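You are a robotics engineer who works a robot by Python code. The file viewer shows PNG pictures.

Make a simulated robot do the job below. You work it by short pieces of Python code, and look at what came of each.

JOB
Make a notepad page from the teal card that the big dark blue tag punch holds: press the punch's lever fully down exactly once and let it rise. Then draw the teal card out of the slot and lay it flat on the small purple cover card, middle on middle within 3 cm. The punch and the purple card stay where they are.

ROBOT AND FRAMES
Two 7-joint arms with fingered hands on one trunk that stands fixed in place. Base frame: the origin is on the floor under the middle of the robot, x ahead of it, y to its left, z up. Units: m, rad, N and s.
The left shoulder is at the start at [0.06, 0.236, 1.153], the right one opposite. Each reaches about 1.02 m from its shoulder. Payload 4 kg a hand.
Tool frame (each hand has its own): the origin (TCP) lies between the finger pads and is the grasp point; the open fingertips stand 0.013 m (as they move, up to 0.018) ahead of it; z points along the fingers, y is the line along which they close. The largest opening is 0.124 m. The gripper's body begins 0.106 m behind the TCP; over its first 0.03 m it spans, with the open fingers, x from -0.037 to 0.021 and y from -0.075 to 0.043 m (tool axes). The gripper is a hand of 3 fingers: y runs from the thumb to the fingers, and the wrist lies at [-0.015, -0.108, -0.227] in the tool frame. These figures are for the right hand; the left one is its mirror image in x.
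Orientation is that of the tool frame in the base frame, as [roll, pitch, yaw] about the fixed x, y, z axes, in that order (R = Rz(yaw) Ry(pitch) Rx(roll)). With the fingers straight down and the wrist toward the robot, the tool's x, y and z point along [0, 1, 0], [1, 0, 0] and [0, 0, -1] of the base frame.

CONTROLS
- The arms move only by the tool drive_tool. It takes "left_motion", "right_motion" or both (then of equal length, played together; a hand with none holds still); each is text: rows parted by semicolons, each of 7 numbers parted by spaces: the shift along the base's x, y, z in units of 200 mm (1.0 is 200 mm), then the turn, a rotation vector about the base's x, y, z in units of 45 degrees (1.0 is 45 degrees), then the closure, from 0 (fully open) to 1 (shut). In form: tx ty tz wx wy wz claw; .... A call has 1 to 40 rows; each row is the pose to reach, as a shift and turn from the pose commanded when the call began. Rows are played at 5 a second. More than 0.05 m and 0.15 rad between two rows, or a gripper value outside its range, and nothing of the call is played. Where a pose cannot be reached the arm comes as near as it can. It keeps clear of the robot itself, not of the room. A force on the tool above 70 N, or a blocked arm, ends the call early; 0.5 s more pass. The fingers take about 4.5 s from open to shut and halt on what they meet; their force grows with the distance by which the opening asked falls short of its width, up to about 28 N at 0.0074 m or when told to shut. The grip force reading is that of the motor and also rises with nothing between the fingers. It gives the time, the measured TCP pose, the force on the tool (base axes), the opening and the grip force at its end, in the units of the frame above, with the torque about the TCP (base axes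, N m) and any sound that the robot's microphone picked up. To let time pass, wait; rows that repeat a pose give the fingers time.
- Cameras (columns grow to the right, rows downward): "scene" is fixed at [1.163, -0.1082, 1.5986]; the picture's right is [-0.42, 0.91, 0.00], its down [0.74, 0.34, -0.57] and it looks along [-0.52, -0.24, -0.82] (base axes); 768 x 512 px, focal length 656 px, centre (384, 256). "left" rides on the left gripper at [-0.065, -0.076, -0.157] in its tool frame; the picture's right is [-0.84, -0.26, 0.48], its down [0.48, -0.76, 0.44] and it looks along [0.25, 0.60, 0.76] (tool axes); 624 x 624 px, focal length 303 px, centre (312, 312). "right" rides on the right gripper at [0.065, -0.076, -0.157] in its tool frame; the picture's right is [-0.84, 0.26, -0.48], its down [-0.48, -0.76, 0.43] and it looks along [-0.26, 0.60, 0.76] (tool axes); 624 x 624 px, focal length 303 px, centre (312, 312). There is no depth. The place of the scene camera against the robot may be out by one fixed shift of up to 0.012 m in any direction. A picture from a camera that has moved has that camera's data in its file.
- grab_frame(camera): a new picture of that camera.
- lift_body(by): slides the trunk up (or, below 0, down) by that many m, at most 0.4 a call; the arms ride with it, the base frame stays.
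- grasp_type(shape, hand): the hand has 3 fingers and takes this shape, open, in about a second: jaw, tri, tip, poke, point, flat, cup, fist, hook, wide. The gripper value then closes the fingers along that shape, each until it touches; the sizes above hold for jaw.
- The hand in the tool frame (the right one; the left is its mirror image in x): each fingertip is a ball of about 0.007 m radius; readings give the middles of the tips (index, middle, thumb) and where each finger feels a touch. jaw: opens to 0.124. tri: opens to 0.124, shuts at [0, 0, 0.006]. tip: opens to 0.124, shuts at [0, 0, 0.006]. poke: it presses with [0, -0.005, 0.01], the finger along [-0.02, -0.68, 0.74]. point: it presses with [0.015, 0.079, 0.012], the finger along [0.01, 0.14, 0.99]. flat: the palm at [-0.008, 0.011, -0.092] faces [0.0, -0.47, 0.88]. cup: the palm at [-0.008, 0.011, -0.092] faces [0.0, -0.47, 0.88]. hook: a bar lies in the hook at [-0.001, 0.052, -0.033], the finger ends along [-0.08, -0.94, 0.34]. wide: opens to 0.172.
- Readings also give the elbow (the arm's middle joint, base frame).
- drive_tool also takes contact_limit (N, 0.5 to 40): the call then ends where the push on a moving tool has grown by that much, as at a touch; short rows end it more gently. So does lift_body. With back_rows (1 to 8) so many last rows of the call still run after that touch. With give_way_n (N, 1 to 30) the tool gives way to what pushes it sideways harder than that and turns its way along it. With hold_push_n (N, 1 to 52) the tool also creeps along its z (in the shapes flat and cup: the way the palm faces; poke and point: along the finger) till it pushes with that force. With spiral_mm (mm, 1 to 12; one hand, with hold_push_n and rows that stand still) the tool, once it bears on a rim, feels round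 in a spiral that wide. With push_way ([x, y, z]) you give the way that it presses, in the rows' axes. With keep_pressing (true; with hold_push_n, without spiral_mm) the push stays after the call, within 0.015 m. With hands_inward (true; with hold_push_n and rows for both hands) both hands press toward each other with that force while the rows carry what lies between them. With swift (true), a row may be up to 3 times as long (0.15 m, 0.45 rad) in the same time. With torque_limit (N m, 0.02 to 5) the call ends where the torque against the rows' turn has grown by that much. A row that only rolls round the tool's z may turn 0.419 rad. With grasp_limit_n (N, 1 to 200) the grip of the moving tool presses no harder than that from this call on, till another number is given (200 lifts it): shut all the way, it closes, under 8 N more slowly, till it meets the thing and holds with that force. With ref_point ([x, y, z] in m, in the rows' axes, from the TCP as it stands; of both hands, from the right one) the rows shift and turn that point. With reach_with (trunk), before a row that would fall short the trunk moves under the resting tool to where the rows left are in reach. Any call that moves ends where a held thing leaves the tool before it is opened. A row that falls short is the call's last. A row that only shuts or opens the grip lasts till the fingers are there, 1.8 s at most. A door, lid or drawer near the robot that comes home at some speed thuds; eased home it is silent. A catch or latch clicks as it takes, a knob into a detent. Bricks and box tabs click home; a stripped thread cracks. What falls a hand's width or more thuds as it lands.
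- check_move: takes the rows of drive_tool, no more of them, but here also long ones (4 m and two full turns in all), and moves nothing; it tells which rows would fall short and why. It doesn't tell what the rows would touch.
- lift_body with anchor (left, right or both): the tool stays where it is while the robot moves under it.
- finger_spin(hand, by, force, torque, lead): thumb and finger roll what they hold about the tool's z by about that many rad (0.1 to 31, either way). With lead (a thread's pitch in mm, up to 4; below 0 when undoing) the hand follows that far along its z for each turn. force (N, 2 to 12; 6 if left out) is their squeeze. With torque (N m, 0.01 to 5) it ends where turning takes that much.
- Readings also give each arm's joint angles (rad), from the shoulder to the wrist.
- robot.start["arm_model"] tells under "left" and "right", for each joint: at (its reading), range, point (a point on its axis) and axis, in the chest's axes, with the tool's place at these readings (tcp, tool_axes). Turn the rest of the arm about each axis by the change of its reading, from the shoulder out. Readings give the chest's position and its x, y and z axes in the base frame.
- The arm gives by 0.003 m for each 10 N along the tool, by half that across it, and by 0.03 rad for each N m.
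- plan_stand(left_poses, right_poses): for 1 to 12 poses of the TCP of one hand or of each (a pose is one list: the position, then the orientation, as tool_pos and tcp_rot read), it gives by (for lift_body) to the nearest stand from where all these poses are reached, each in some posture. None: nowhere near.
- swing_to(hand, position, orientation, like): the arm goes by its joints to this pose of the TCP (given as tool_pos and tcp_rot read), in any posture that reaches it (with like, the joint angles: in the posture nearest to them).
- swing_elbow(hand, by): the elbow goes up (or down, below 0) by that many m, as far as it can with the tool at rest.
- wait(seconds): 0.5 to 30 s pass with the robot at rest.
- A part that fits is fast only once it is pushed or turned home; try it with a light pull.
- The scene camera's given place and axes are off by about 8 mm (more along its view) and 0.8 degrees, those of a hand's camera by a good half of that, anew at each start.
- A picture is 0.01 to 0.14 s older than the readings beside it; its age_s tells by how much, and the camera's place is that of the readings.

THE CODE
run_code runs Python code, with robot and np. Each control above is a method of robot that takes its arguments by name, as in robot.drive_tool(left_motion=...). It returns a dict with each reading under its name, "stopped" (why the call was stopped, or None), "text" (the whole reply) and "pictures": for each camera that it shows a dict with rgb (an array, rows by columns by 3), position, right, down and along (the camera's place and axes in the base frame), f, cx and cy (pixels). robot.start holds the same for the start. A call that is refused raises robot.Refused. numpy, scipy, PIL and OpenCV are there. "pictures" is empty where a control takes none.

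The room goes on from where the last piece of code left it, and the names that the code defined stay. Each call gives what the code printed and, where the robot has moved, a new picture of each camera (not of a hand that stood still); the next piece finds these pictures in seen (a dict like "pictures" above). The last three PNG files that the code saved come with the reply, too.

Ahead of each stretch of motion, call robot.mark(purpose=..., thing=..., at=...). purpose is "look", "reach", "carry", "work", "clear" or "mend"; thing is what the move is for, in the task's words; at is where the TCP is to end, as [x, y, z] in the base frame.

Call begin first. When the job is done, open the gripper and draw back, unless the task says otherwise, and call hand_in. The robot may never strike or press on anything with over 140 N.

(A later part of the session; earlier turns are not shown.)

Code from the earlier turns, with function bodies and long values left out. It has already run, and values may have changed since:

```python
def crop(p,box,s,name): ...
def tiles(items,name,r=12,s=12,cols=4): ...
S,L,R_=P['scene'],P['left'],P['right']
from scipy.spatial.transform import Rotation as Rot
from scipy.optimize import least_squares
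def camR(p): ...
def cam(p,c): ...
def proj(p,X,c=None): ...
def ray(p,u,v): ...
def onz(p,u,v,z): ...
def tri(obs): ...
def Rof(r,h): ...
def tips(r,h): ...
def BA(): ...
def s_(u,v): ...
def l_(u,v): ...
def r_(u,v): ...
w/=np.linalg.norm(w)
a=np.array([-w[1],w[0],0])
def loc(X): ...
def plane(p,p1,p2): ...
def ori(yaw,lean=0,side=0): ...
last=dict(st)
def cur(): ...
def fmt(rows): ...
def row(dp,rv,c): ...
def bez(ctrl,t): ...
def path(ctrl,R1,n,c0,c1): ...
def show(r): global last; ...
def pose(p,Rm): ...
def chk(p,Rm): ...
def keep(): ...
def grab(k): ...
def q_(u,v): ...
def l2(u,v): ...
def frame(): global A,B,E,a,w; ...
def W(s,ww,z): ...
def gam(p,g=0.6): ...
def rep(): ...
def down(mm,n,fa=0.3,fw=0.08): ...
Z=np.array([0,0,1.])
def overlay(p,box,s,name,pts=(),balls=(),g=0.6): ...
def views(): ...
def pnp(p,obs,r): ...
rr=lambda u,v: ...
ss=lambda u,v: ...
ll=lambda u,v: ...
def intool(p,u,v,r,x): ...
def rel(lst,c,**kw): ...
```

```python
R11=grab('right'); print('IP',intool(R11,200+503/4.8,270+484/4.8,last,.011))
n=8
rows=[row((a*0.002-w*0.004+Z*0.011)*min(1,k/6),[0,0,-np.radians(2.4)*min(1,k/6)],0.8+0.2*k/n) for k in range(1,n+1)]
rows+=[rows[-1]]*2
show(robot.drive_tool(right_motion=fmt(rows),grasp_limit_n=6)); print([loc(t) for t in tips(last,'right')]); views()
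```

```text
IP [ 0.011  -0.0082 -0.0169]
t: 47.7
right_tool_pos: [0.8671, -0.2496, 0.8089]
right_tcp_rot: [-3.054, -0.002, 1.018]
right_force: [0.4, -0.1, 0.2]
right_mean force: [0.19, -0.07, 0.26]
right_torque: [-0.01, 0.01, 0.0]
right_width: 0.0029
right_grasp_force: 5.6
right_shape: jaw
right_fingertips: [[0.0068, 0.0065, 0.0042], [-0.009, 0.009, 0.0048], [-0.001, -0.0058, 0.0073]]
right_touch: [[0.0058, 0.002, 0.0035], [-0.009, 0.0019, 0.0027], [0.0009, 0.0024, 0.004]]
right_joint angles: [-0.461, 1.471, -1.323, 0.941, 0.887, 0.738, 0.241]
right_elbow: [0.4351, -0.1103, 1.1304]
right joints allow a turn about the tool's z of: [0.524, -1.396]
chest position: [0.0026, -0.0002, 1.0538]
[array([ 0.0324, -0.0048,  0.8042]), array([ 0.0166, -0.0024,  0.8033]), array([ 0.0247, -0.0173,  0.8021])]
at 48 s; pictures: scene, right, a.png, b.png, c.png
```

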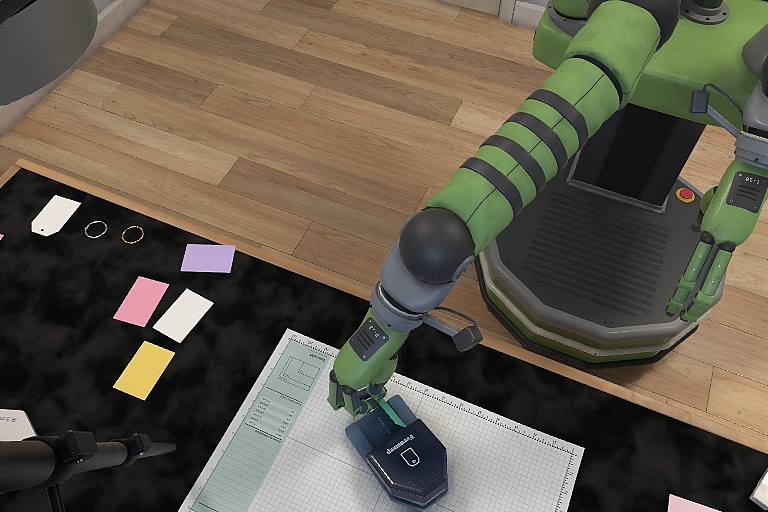

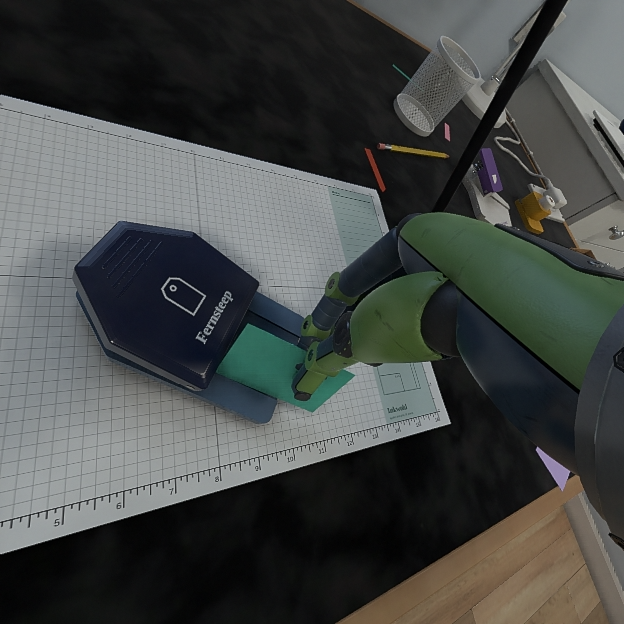

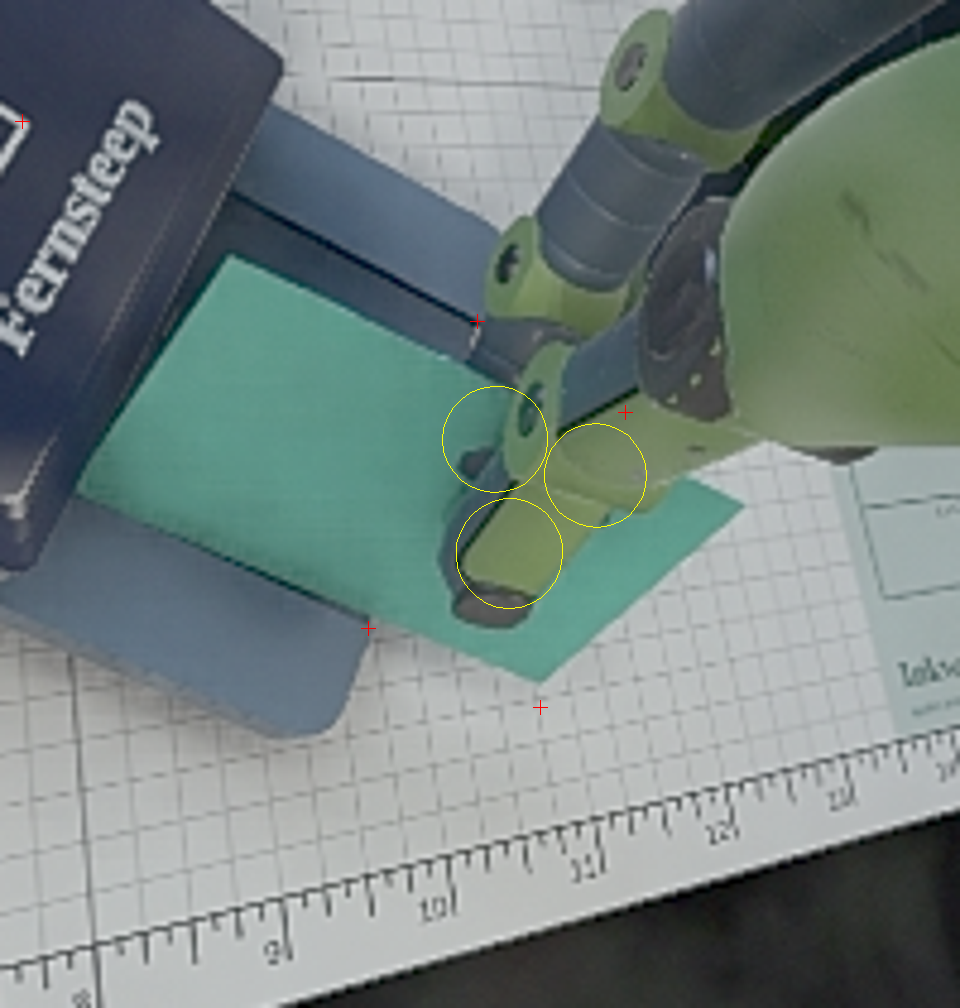

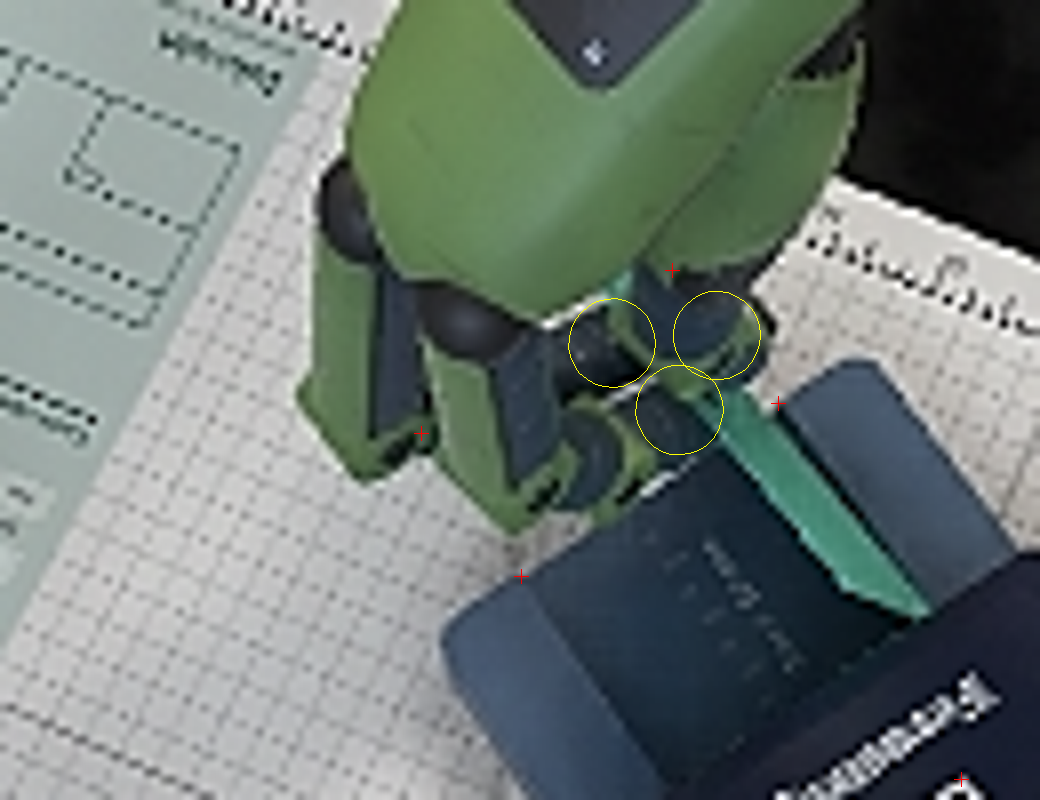

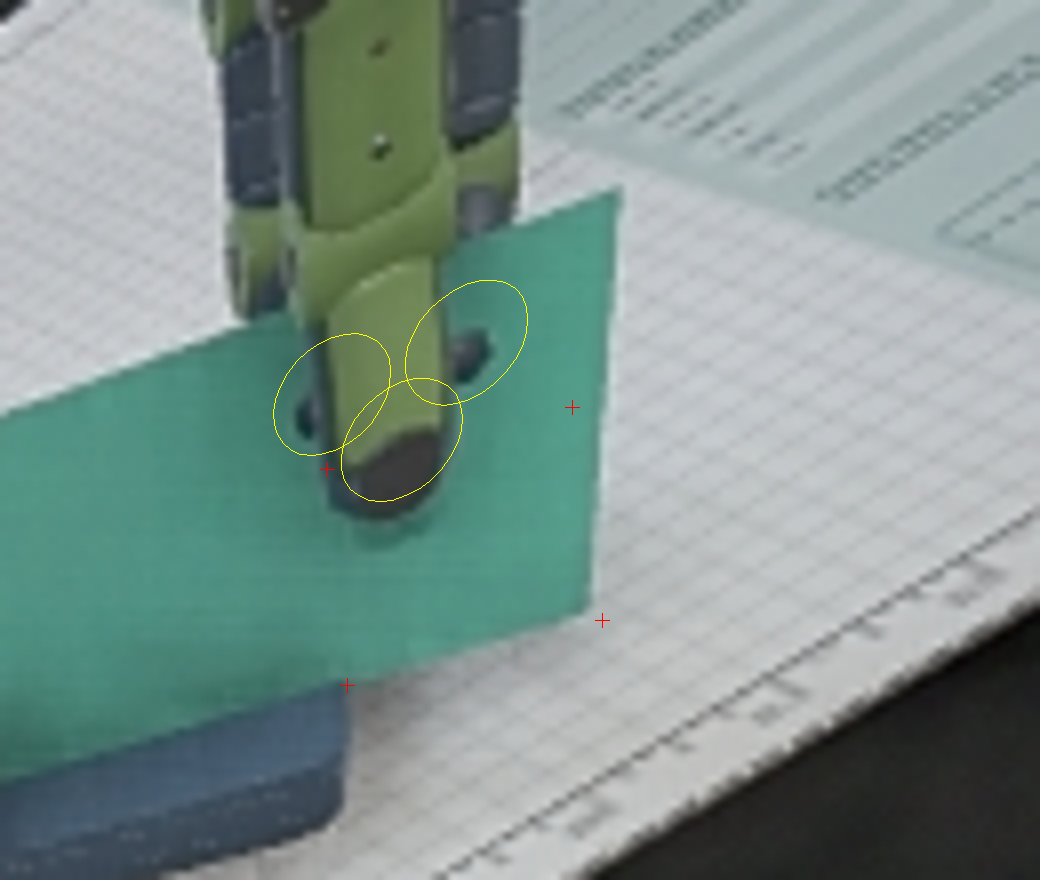

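```python
R12,S12,L12=grab('right'),grab('scene'),grab('left'); r12=dict(last)
CL,CW=0.0762,0.0508
# card frame: x along length (to inner end), y from foot to top edge
CP={'of':[-CL/2,-CW/2,0],'ot':[-CL/2,CW/2,0],'it':[CL/2,CW/2,0],'if':[CL/2,-CW/2,0]}
def fitcard(obs,c0,Rc0):
    def res(x):
        Rc=Rot.from_rotvec(x[3:]).as_matrix()@Rc0
        return np.concatenate([proj(p,x[:3]+Rc@CP[n])-[u,v] for n,p,u,v in obs])
    s=least_squares(res,np.r_[c0,0,0,0]);print(np.round(s.fun,1)); return s.x[:3],Rot.from_rotvec(s.x[3:]).as_matrix()@Rc0
rr=lambda u,v:(R12,200+u/4.8,270+v/4.8); ss=lambda u,v:(S12,290+u/8,350+v/8); ll=lambda u,v:(L12,480+u/8,30+v/8)
yv=w*np.cos(1.1)+Z*np.sin(1.1)
c,Rc=fitcard([('it',*rr(230,254)),('of',*rr(540,683)),('ot',*rr(745,506)),('ot',*ll(622,185)),('of',*ll(590,605)),('it',*ss(841,587))],W(.038,-.013,.795),np.array([a,yv,np.cross(a,yv)]).T)
for n in CP: print(n,loc(c+Rc@CP[n]))
p0,Ra=cur(); cT=Ra.T@(c-p0); RcT=Ra.T@Rc; print(cT,RcT,np.degrees(np.arcsin(Rc[2])))
for t in tips(last,'right'): print('tip in card',Rc.T@(t-c))
zt=0.7575
pc=np.array([onz(S,100+u/5,225+v/5,.7562) for u,v in[(436,94),(679,103),(653,240),(402,232)]]);Pc=pc.mean(0);print(pc,Pc)
ap=(pc[1]-pc[0]+pc[2]-pc[3]);ap/=np.linalg.norm(ap);wp=np.array([ap[1],-ap[0],0]);print(ap,wp,np.degrees(np.arctan2(wp[1],wp[0])))
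for u,v in [(100+430/5,225+0/5),(100+800/5,225+122/5),(500,350),(700,425)]: print(onz(S,u,v,.756))
crop(S,(160,215,290,290),8,'a.png')
```

```text
[-0.1 -0.2  0.  -0.1  0.7 -0.1  0.4 -0.   0.1  0.8  0.7  0.5]
of [ 0.0009 -0.0217  0.77  ]
ot [ 0.0002 -0.0024  0.8169]
it [ 0.0763 -0.006   0.8195]
if [ 0.077  -0.0253  0.7725]
[ 0.0129 -0.0018  0.0144] [[ 0.9981 -0.0091  0.0602]
 [-0.0547  0.2983  0.9529]
 [-0.0267 -0.9544  0.2973]] [  1.9116  67.6132 -22.2961]
tip in card [-0.0063  0.0123  0.0045]
tip in card [-0.0222  0.0126  0.0061]
tip in card [-0.0135  0.0057 -0.0068]
[[ 0.7408 -0.6335  0.7562]
 [ 0.7125 -0.5619  0.7562]
 [ 0.7601 -0.5423  0.7562]
 [ 0.789  -0.6139  0.7562]] [ 0.7506 -0.5879  0.7562]
[-0.3717  0.9284 -0.    ] [0.9284 0.3717 0.    ] 21.818413362812915
[ 0.7101 -0.6563  0.756 ]
[ 0.7031 -0.5236  0.756 ]
[ 0.7155 -0.1244  0.756 ]
[0.7119 0.1536 0.756 ]
at 48 s; pictures: a.png
```

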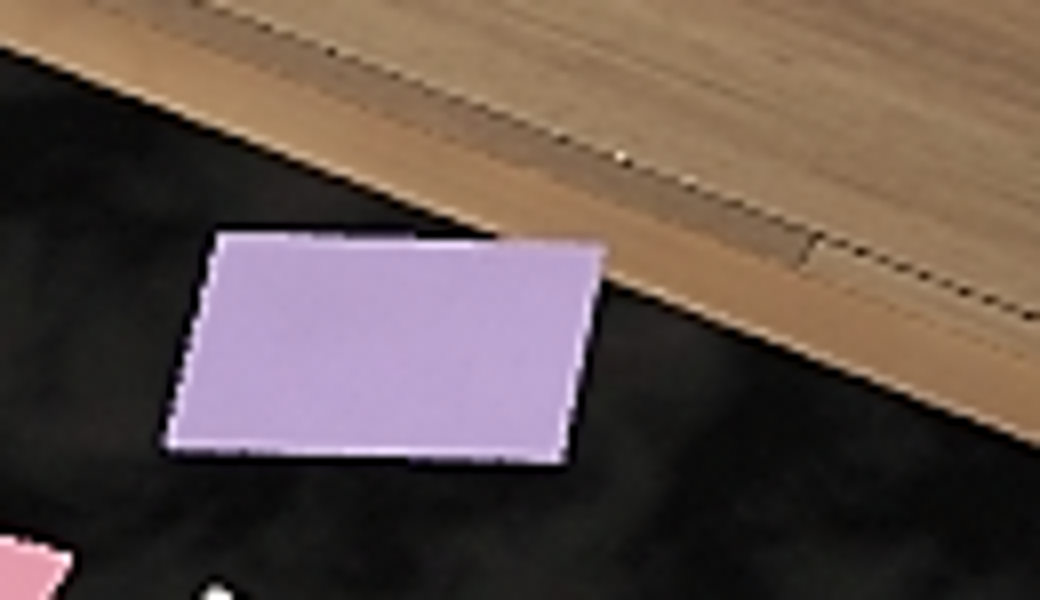

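```python
def handfor(alpha,zf,inset=0.002):
    yv=wp*np.cos(np.radians(alpha))+Z*np.sin(np.radians(alpha)); Rc=np.array([ap,yv,np.cross(ap,yv)]).T
    foot=Pc-wp*(CW/2-inset); foot[2]=zf
    Rh=Rc@RcT.T; return foot+yv*CW/2-Rh@cT,Rh
for al in(72,68,64,60,56):
    p,Rh=handfor(al,0.758); wr=p+Rh@[-.015,-.108,-.227]
    print(al,p,np.linalg.norm(wr-[0.0607,-0.235,1.054]),chk(p,Rh).split('\n')[0],'|',chk(p+wp*.02,Rh).split('\n')[0])
```

```text
72 [ 0.742  -0.6049  0.7969] 0.7154199223358396 every row is in reach | every row is in reach
68 [ 0.7445 -0.6039  0.7962] 0.72565000571672 every row is in reach | every row is in reach
64 [ 0.7469 -0.603   0.7953] 0.7365241590347689 every row is in reach | every row is in reach
60 [ 0.7493 -0.602   0.7942] 0.7479625128752193 every row is in reach | every row is in reach
56 [ 0.7516 -0.6011  0.7929] 0.7598851604086838 every row is in reach | every row is in reach
at 48 s; pictures: scene
```

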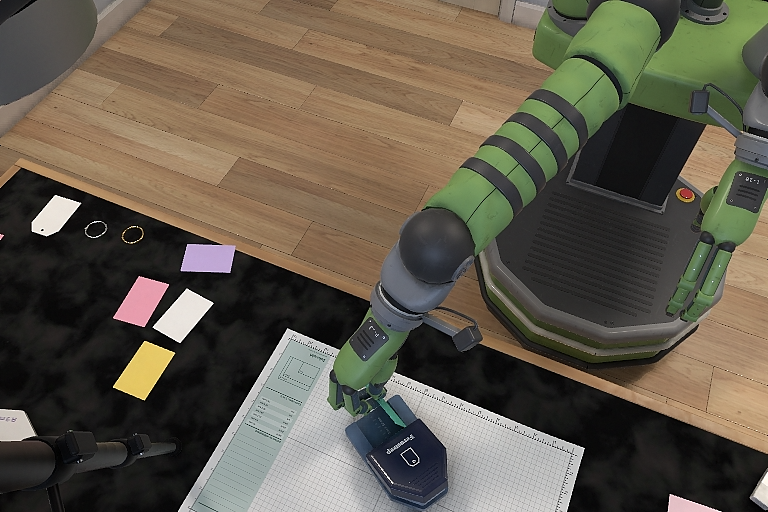

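```python
pl,Rl=handfor(65,0.758)
robot.mark(purpose='carry',thing="the teal card",at=[float(x) for x in pl])
p0,Ra=cur(); hv=pl+Z*0.012
ctrl=[p0,p0-a*0.12+Z*0.02,hv+[0.01,0.05,0.025],hv]
rv=Rot.from_matrix(Rl@Ra.T).as_rotvec(); rows=[];n=22
for i in range(1,n+1):
    u=i/n;t=u*u*(3-2*u);u2=np.clip((u-.15)/.85,0,1);t2=u2*u2*(3-2*u2)
    rows.append(row(bez(ctrl,t)-p0,rv*t2,1))
print(robot.check_move(right_motion=fmt(rows))['text'])
show(robot.drive_tool(right_motion=fmt(rows))); print(hv)
def cardpts():
    p,Rh=cur(); return [p+Rh@(cT+RcT@CP[n]) for n in CP]
def views2(card=True):
    m=list(pc)+(cardpts() if card else [])
    overlay(grab('right'),(190,270,390,470),5,'a.png',m,tips(last,'right'))
    overlay(grab('scene'),(140,195,270,305),8,'b.png',m,tips(last,'right'),.8)
views2()
```

```text
every row is in reach
right fingertips at the last pose, as now bent (base frame): [[0.749, -0.594, 0.803], [0.756, -0.609, 0.803], [0.739, -0.606, 0.802]]
t: 53.2
right_tool_pos: [0.7445, -0.6032, 0.8087]
right_tcp_rot: [-3.01, 0.033, 1.9]
right_force: [-0.5, 0.0, -0.4]
right_torque: [-0.01, 0.01, -0.03]
right_width: 0.0
right_grasp_force: 5.8
right_shape: jaw
right_fingertips: [[0.0084, 0.0067, 0.0036], [-0.0092, 0.0078, 0.0049], [0.0003, -0.0068, 0.0067]]
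right_touch: [[0.007, 0.0025, 0.0025], [-0.0083, 0.003, 0.0027], [0.0013, 0.0019, 0.0016]]
right_joint angles: [0.255, 1.066, -0.768, 0.878, 0.962, 0.934, -1.377]
right_elbow: [0.4012, -0.4053, 1.1742]
right joints allow a turn about the tool's z of: [2.269, -0.349]
chest position: [0.002, -0.0009, 1.0536]
[ 0.7463 -0.6032  0.8075]
at 53 s; pictures: scene, right, a.png, b.png
```

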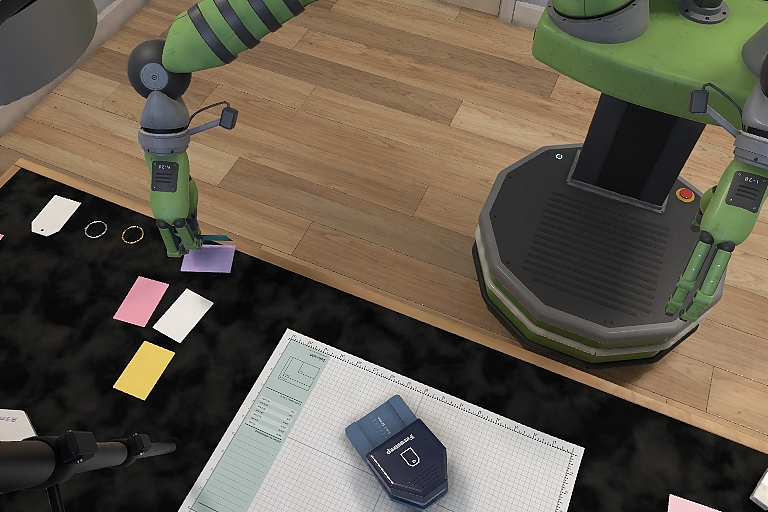

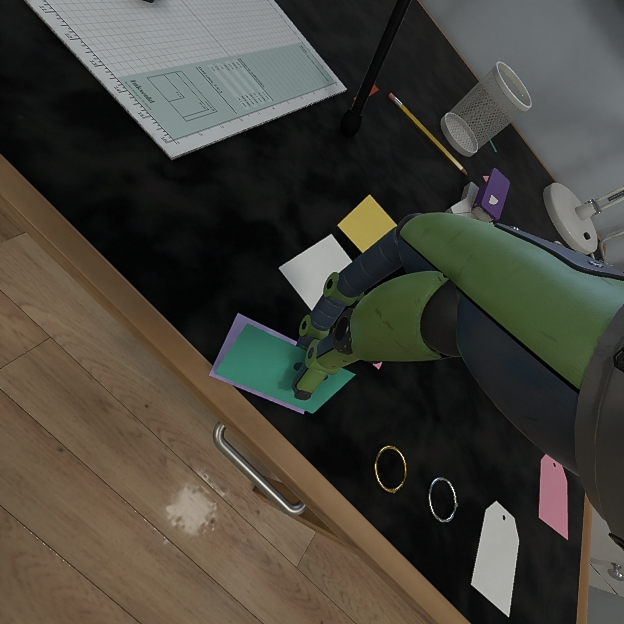

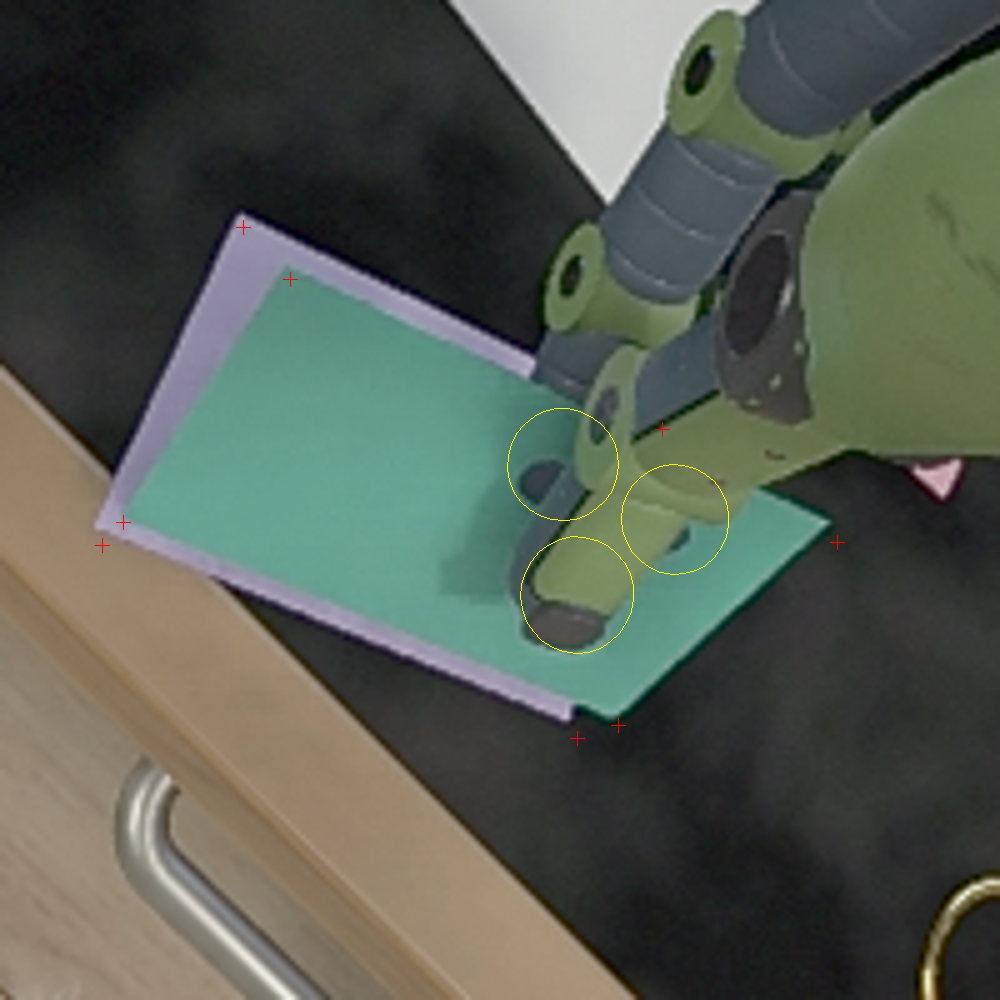

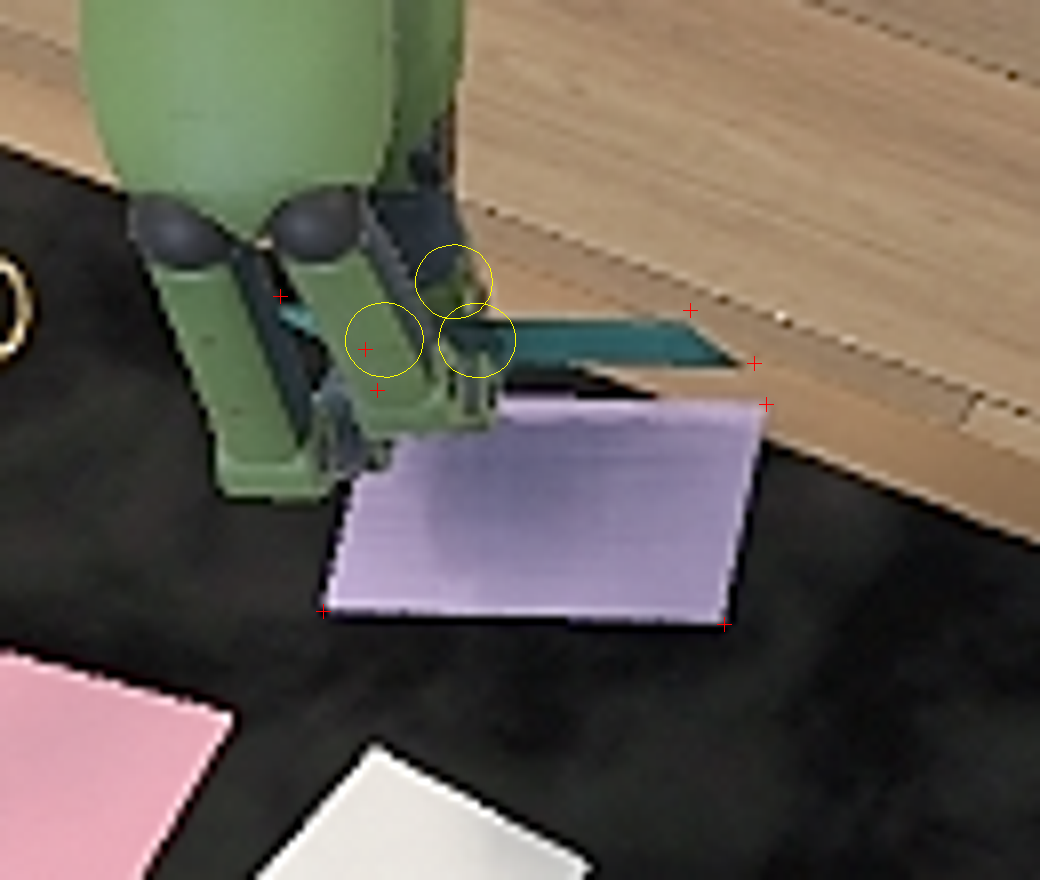

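```python
R13,S13=grab('right'),grab('scene'); r13=dict(last)
rr=lambda u,v:(R13,190+u/5,270+v/5); ss=lambda u,v:(S13,140+u/8,195+v/8)
p0,Ra=cur()
c,Rc=fitcard([('it',*rr(287,262)),('of',*rr(617,719)),('ot',*rr(832,522)),('if',*rr(124,516)),('it',*ss(687,320)),('if',*ss(744,366)),('ot',*ss(279,305))],p0+Ra@cT,Ra@RcT)
def lp(X): return np.array([(X-Pc)@ap,(X-Pc)@wp,X[2]])
for n in CP: print(n,lp(c+Rc@CP[n]))
for o in ([rr(95,528),ss(766,404)],[rr(241,211),ss(724,624)],[rr(571,723),(S,100+436/5,225+94/5)]):
    Y,e=tri(o);print(lp(Y),e)
cT=Ra.T@(c-p0); RcT=Ra.T@Rc; print(np.degrees(np.arcsin(Rc[2])),[lp(t) for t in tips(last,'right')],[Rc.T@(t-c) for t in tips(last,'right')])
```

```text
[ 0.4  0.2  0.4 -0.1  0.5  0.3 -0.2  0.1  0.8  0.4  1.5  0.2  0.4  0.4]
of [-0.037  -0.0241  0.7715]
ot [-0.0366 -0.0014  0.8169]
it [ 0.0396 -0.0015  0.8163]
if [ 0.0391 -0.0243  0.7709]
[ 0.0397 -0.0243  0.7587] [[1.1, 0.2], [0.5, -0.0]]
[0.0399 0.0272 0.7585] [[0.8, 0.2], [0.4, -0.0]]
[-0.0371 -0.0245  0.7579] [[1.1, 0.4], [0.6, 0.2]]
[ -0.4581  63.3761 -26.6193] [array([-0.004 , -0.0048,  0.804 ]), array([-0.0217, -0.0048,  0.8031]), array([-0.0114, -0.019 ,  0.8029])] [array([-0.0054,  0.0126,  0.0027]), array([-0.023 ,  0.0117,  0.0031]), array([-0.0127,  0.0052, -0.0095])]
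at 53 s; pictures: none, as the robot has not moved
```

```python
def relp(lst,c=None,card=True,**kw):
    rows=[row(ap*p[0]/1000+wp*p[1]/1000+Z*p[2]/1000,[0,0,0],p[3] if len(p)>3 else c) for p in lst]
    show(robot.drive_tool(right_motion=fmt(rows),**kw)); print([lp(t) for t in tips(last,'right')]); views2(card)
relp([(0,1,-3),(0,2.2,-7),(0,3,-10.5),(0,3,-12.3),(0,3,-13.3)],1,contact_limit=2)
```

```text
t: 55.2
right_tool_pos: [0.7479, -0.6015, 0.7967]
right_tcp_rot: [-3.01, 0.031, 1.9]
right_force: [-0.4, -1.1, -0.1]
right_torque: [0.01, 0.02, 0.03]
right_width: 0.0
right_grasp_force: 5.7
right_shape: jaw
right_fingertips: [[0.0084, 0.0067, 0.0036], [-0.0092, 0.0078, 0.0049], [0.0003, -0.0068, 0.0067]]
right_touch: [[0.0076, 0.0025, 0.003], [-0.0082, 0.0026, 0.0031], [0.001, 0.0014, 0.0042]]
right_joint angles: [0.267, 1.089, -0.757, 0.86, 0.962, 0.923, -1.375]
right_elbow: [0.407, -0.4037, 1.1636]
right joints allow a turn about the tool's z of: [2.094, -0.349]
chest position: [0.0019, -0.0009, 1.0536]
stopped in row 5 (right hand): the force on the tool changed by as much as was asked; the commanded pose now lies on the row's line, as far along as the tool got
[array([-0.0037, -0.001 ,  0.792 ]), array([-0.0213, -0.001 ,  0.7911]), array([-0.0111, -0.0152,  0.7909])]
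at 55 s; pictures: scene, right, a.png, b.png
```

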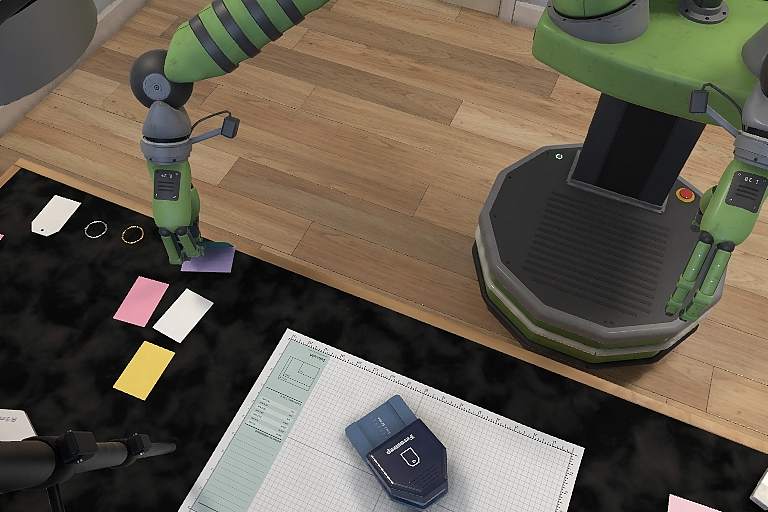

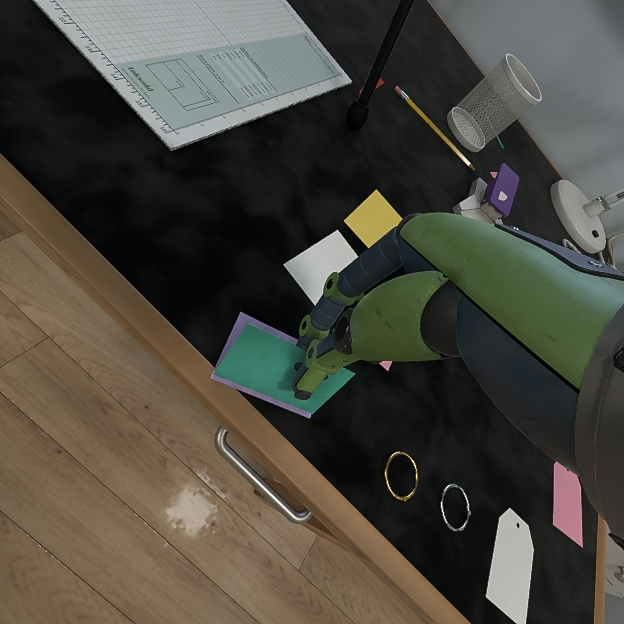

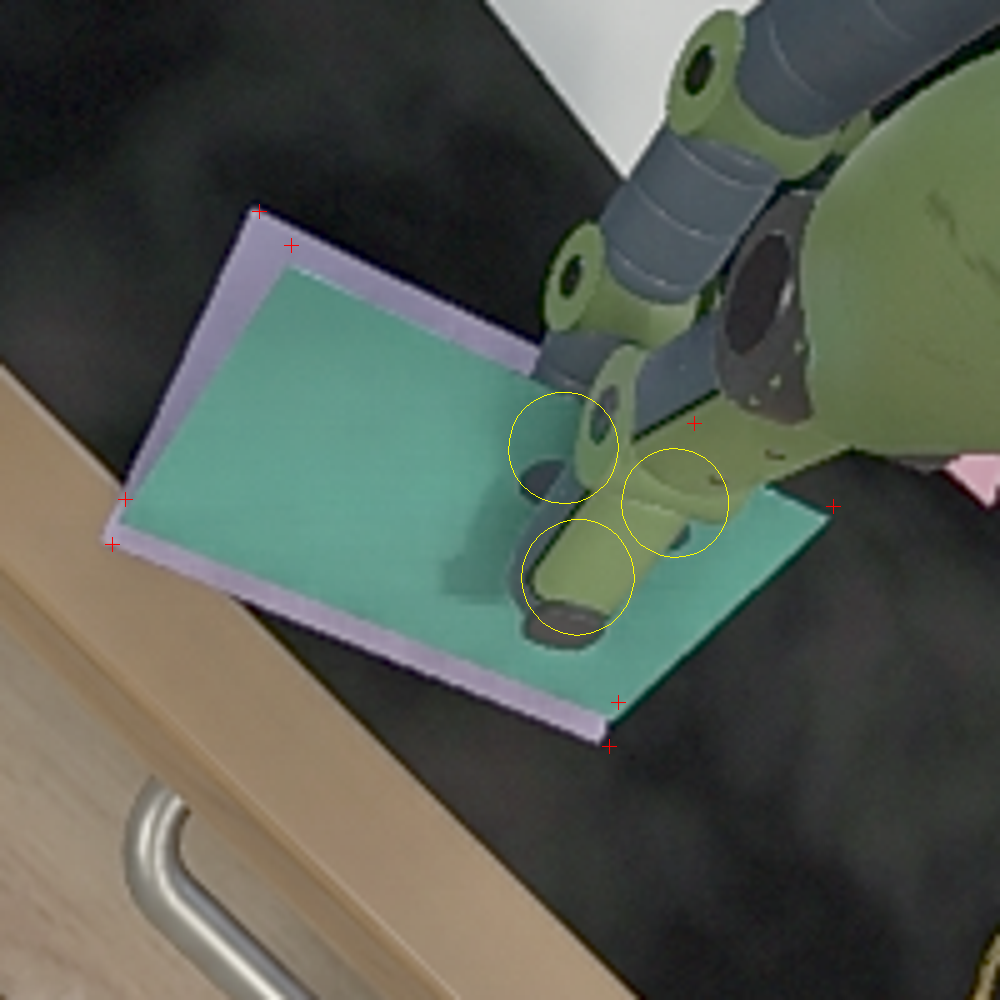

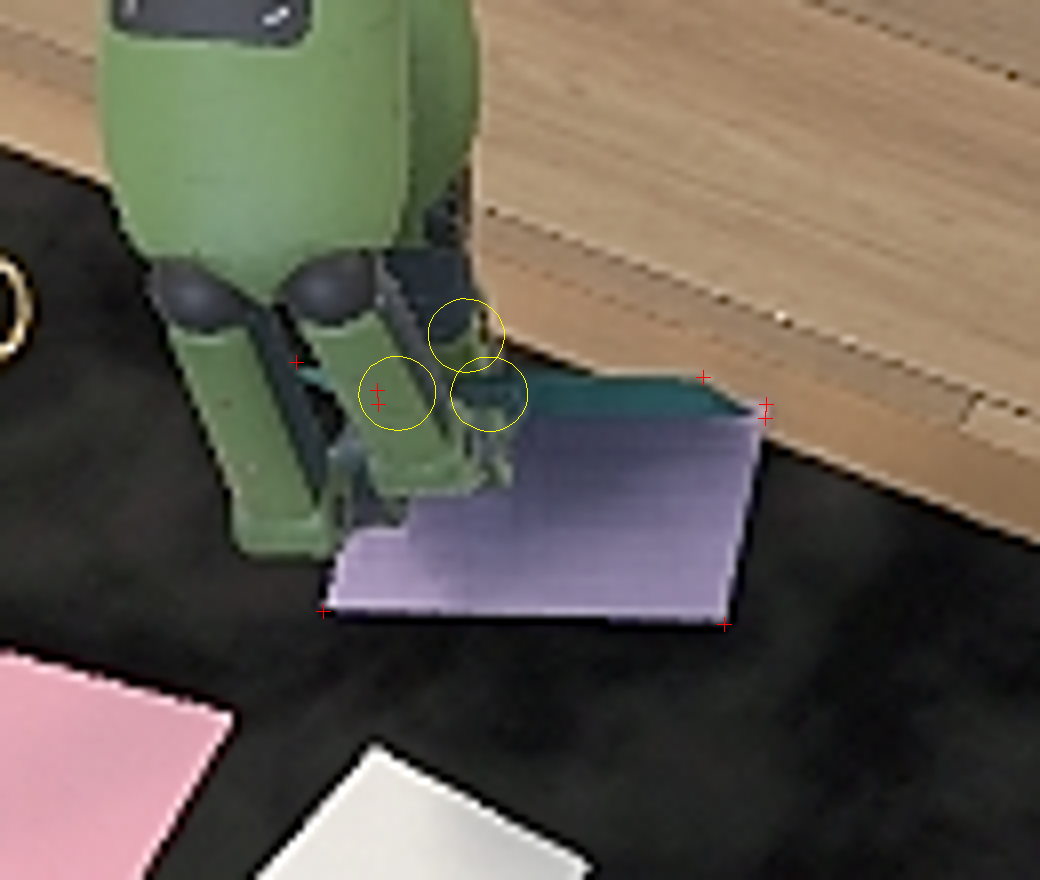

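```python
relp([(0,0,-0.8,1.0),(0,0.2,-1.0,0.965),(0,0.5,-1.3,0.93),(0,1,-2.5,0.895),(0,1.5,-4,0.86),(0,2,-6,0.83),(0,2.5,-8,0.80)],card=False)
```

```text
t: 57.5
right_tool_pos: [0.7508, -0.6007, 0.7891]
right_tcp_rot: [-3.01, 0.033, 1.9]
right_force: [-0.5, 0.0, -0.3]
right_torque: [0.03, -0.01, 0.05]
right_width: 0.0242
right_grasp_force: 0.1
right_shape: jaw
right_fingertips: [[0.008, 0.0192, 0.0045], [-0.0093, 0.0189, 0.0052], [0.0005, -0.0205, 0.0082]]
right_joint angles: [0.274, 1.105, -0.752, 0.845, 0.963, 0.918, -1.374]
right_elbow: [0.4045, -0.4062, 1.1561]
right joints allow a turn about the tool's z of: [2.094, -0.349]
chest position: [0.002, -0.0009, 1.0536]
[array([-0.0051,  0.0142,  0.7819]), array([-0.0224,  0.013 ,  0.7818]), array([-0.0105, -0.0259,  0.7836])]
at 57 s; pictures: scene, right, a.png, b.png
```

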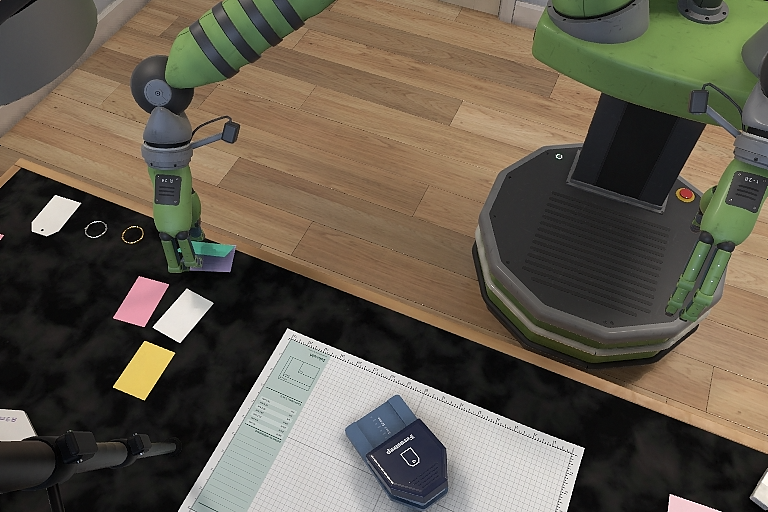

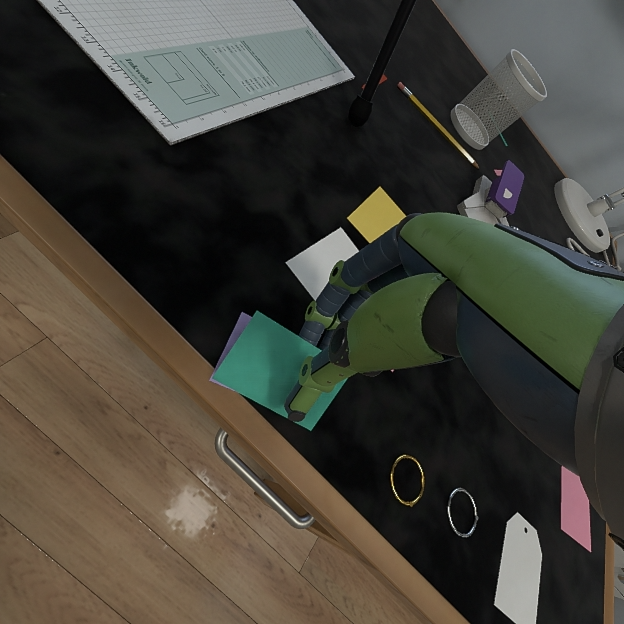

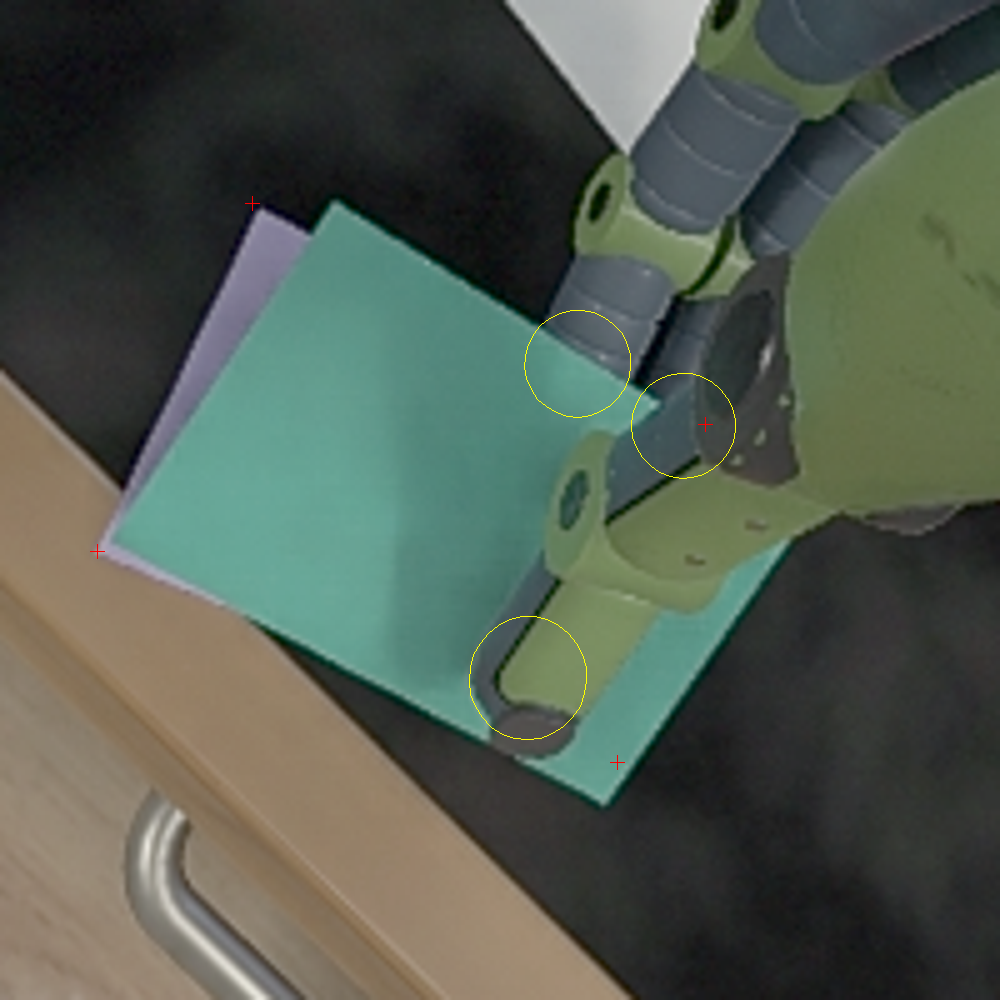

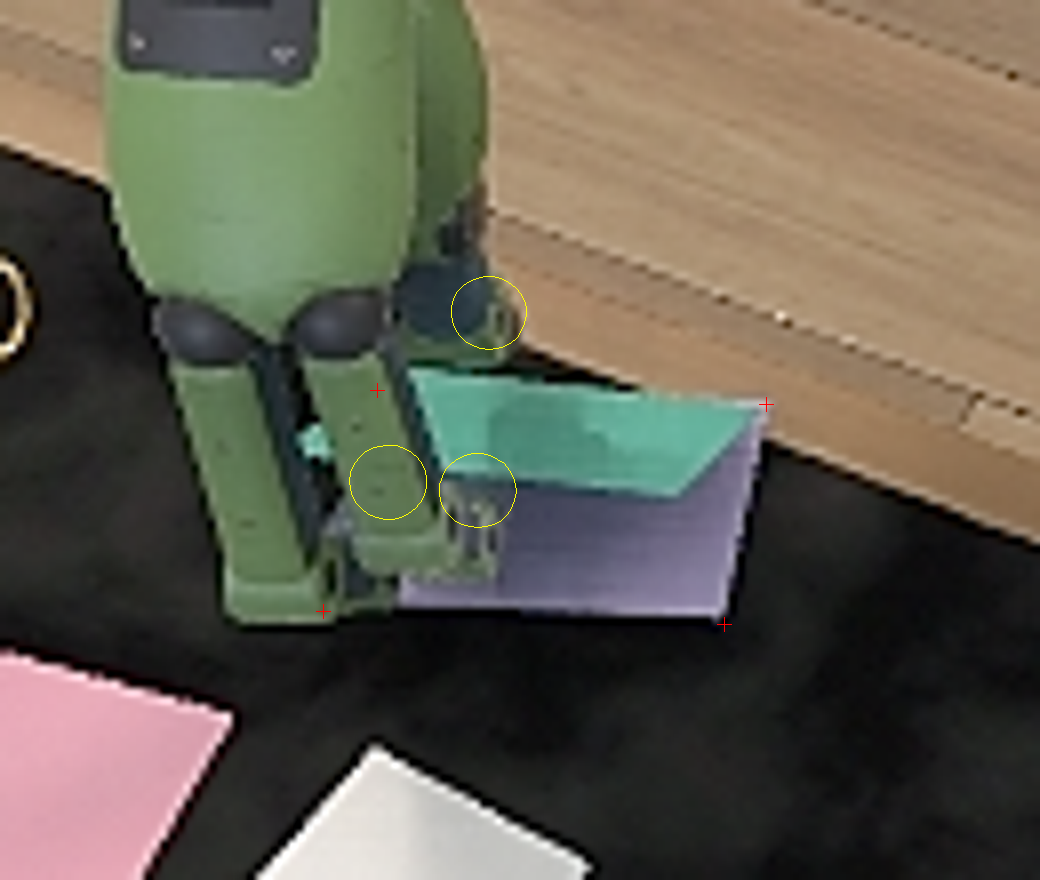

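```python
relp([(0,0,-2.5,0.775),(0,0,-5.5,0.75),(0,0,-8.5,0.73),(0,0,-11,0.712),(0,0,-13,0.695),(0,0.7,-13.3,0.66),(0,1.4,-13.2,0.62),(0,2.1,-12.8,0.58),(0,2.8,-12.4,0.54),(0,3.5,-12,0.50)],card=False)
```

```text
t: 60.6
right_tool_pos: [0.7533, -0.6, 0.7789]
right_tcp_rot: [-3.016, 0.031, 1.901]
right_force: [0.5, -0.8, 4.0]
right_torque: [0.1, -0.15, -0.01]
right_width: 0.0622
right_grasp_force: 0.0
right_shape: jaw
right_fingertips: [[0.0087, 0.0403, 0.0047], [-0.0086, 0.038, 0.0053], [0.0004, -0.0391, 0.0059]]
right_touch: [[0.0117, 0.0406, 0.0129], -, -]
right_joint angles: [0.288, 1.124, -0.738, 0.826, 0.969, 0.909, -1.375]
right_elbow: [0.4079, -0.4083, 1.1483]
right joints allow a turn about the tool's z of: [2.094, -0.349]
chest position: [0.0016, -0.0007, 1.0537]
[array([-0.0058,  0.0378,  0.7689]), array([-0.023 ,  0.0345,  0.7692]), array([-0.0099, -0.0415,  0.7779])]
at 61 s; pictures: scene, right, a.png, b.png
```

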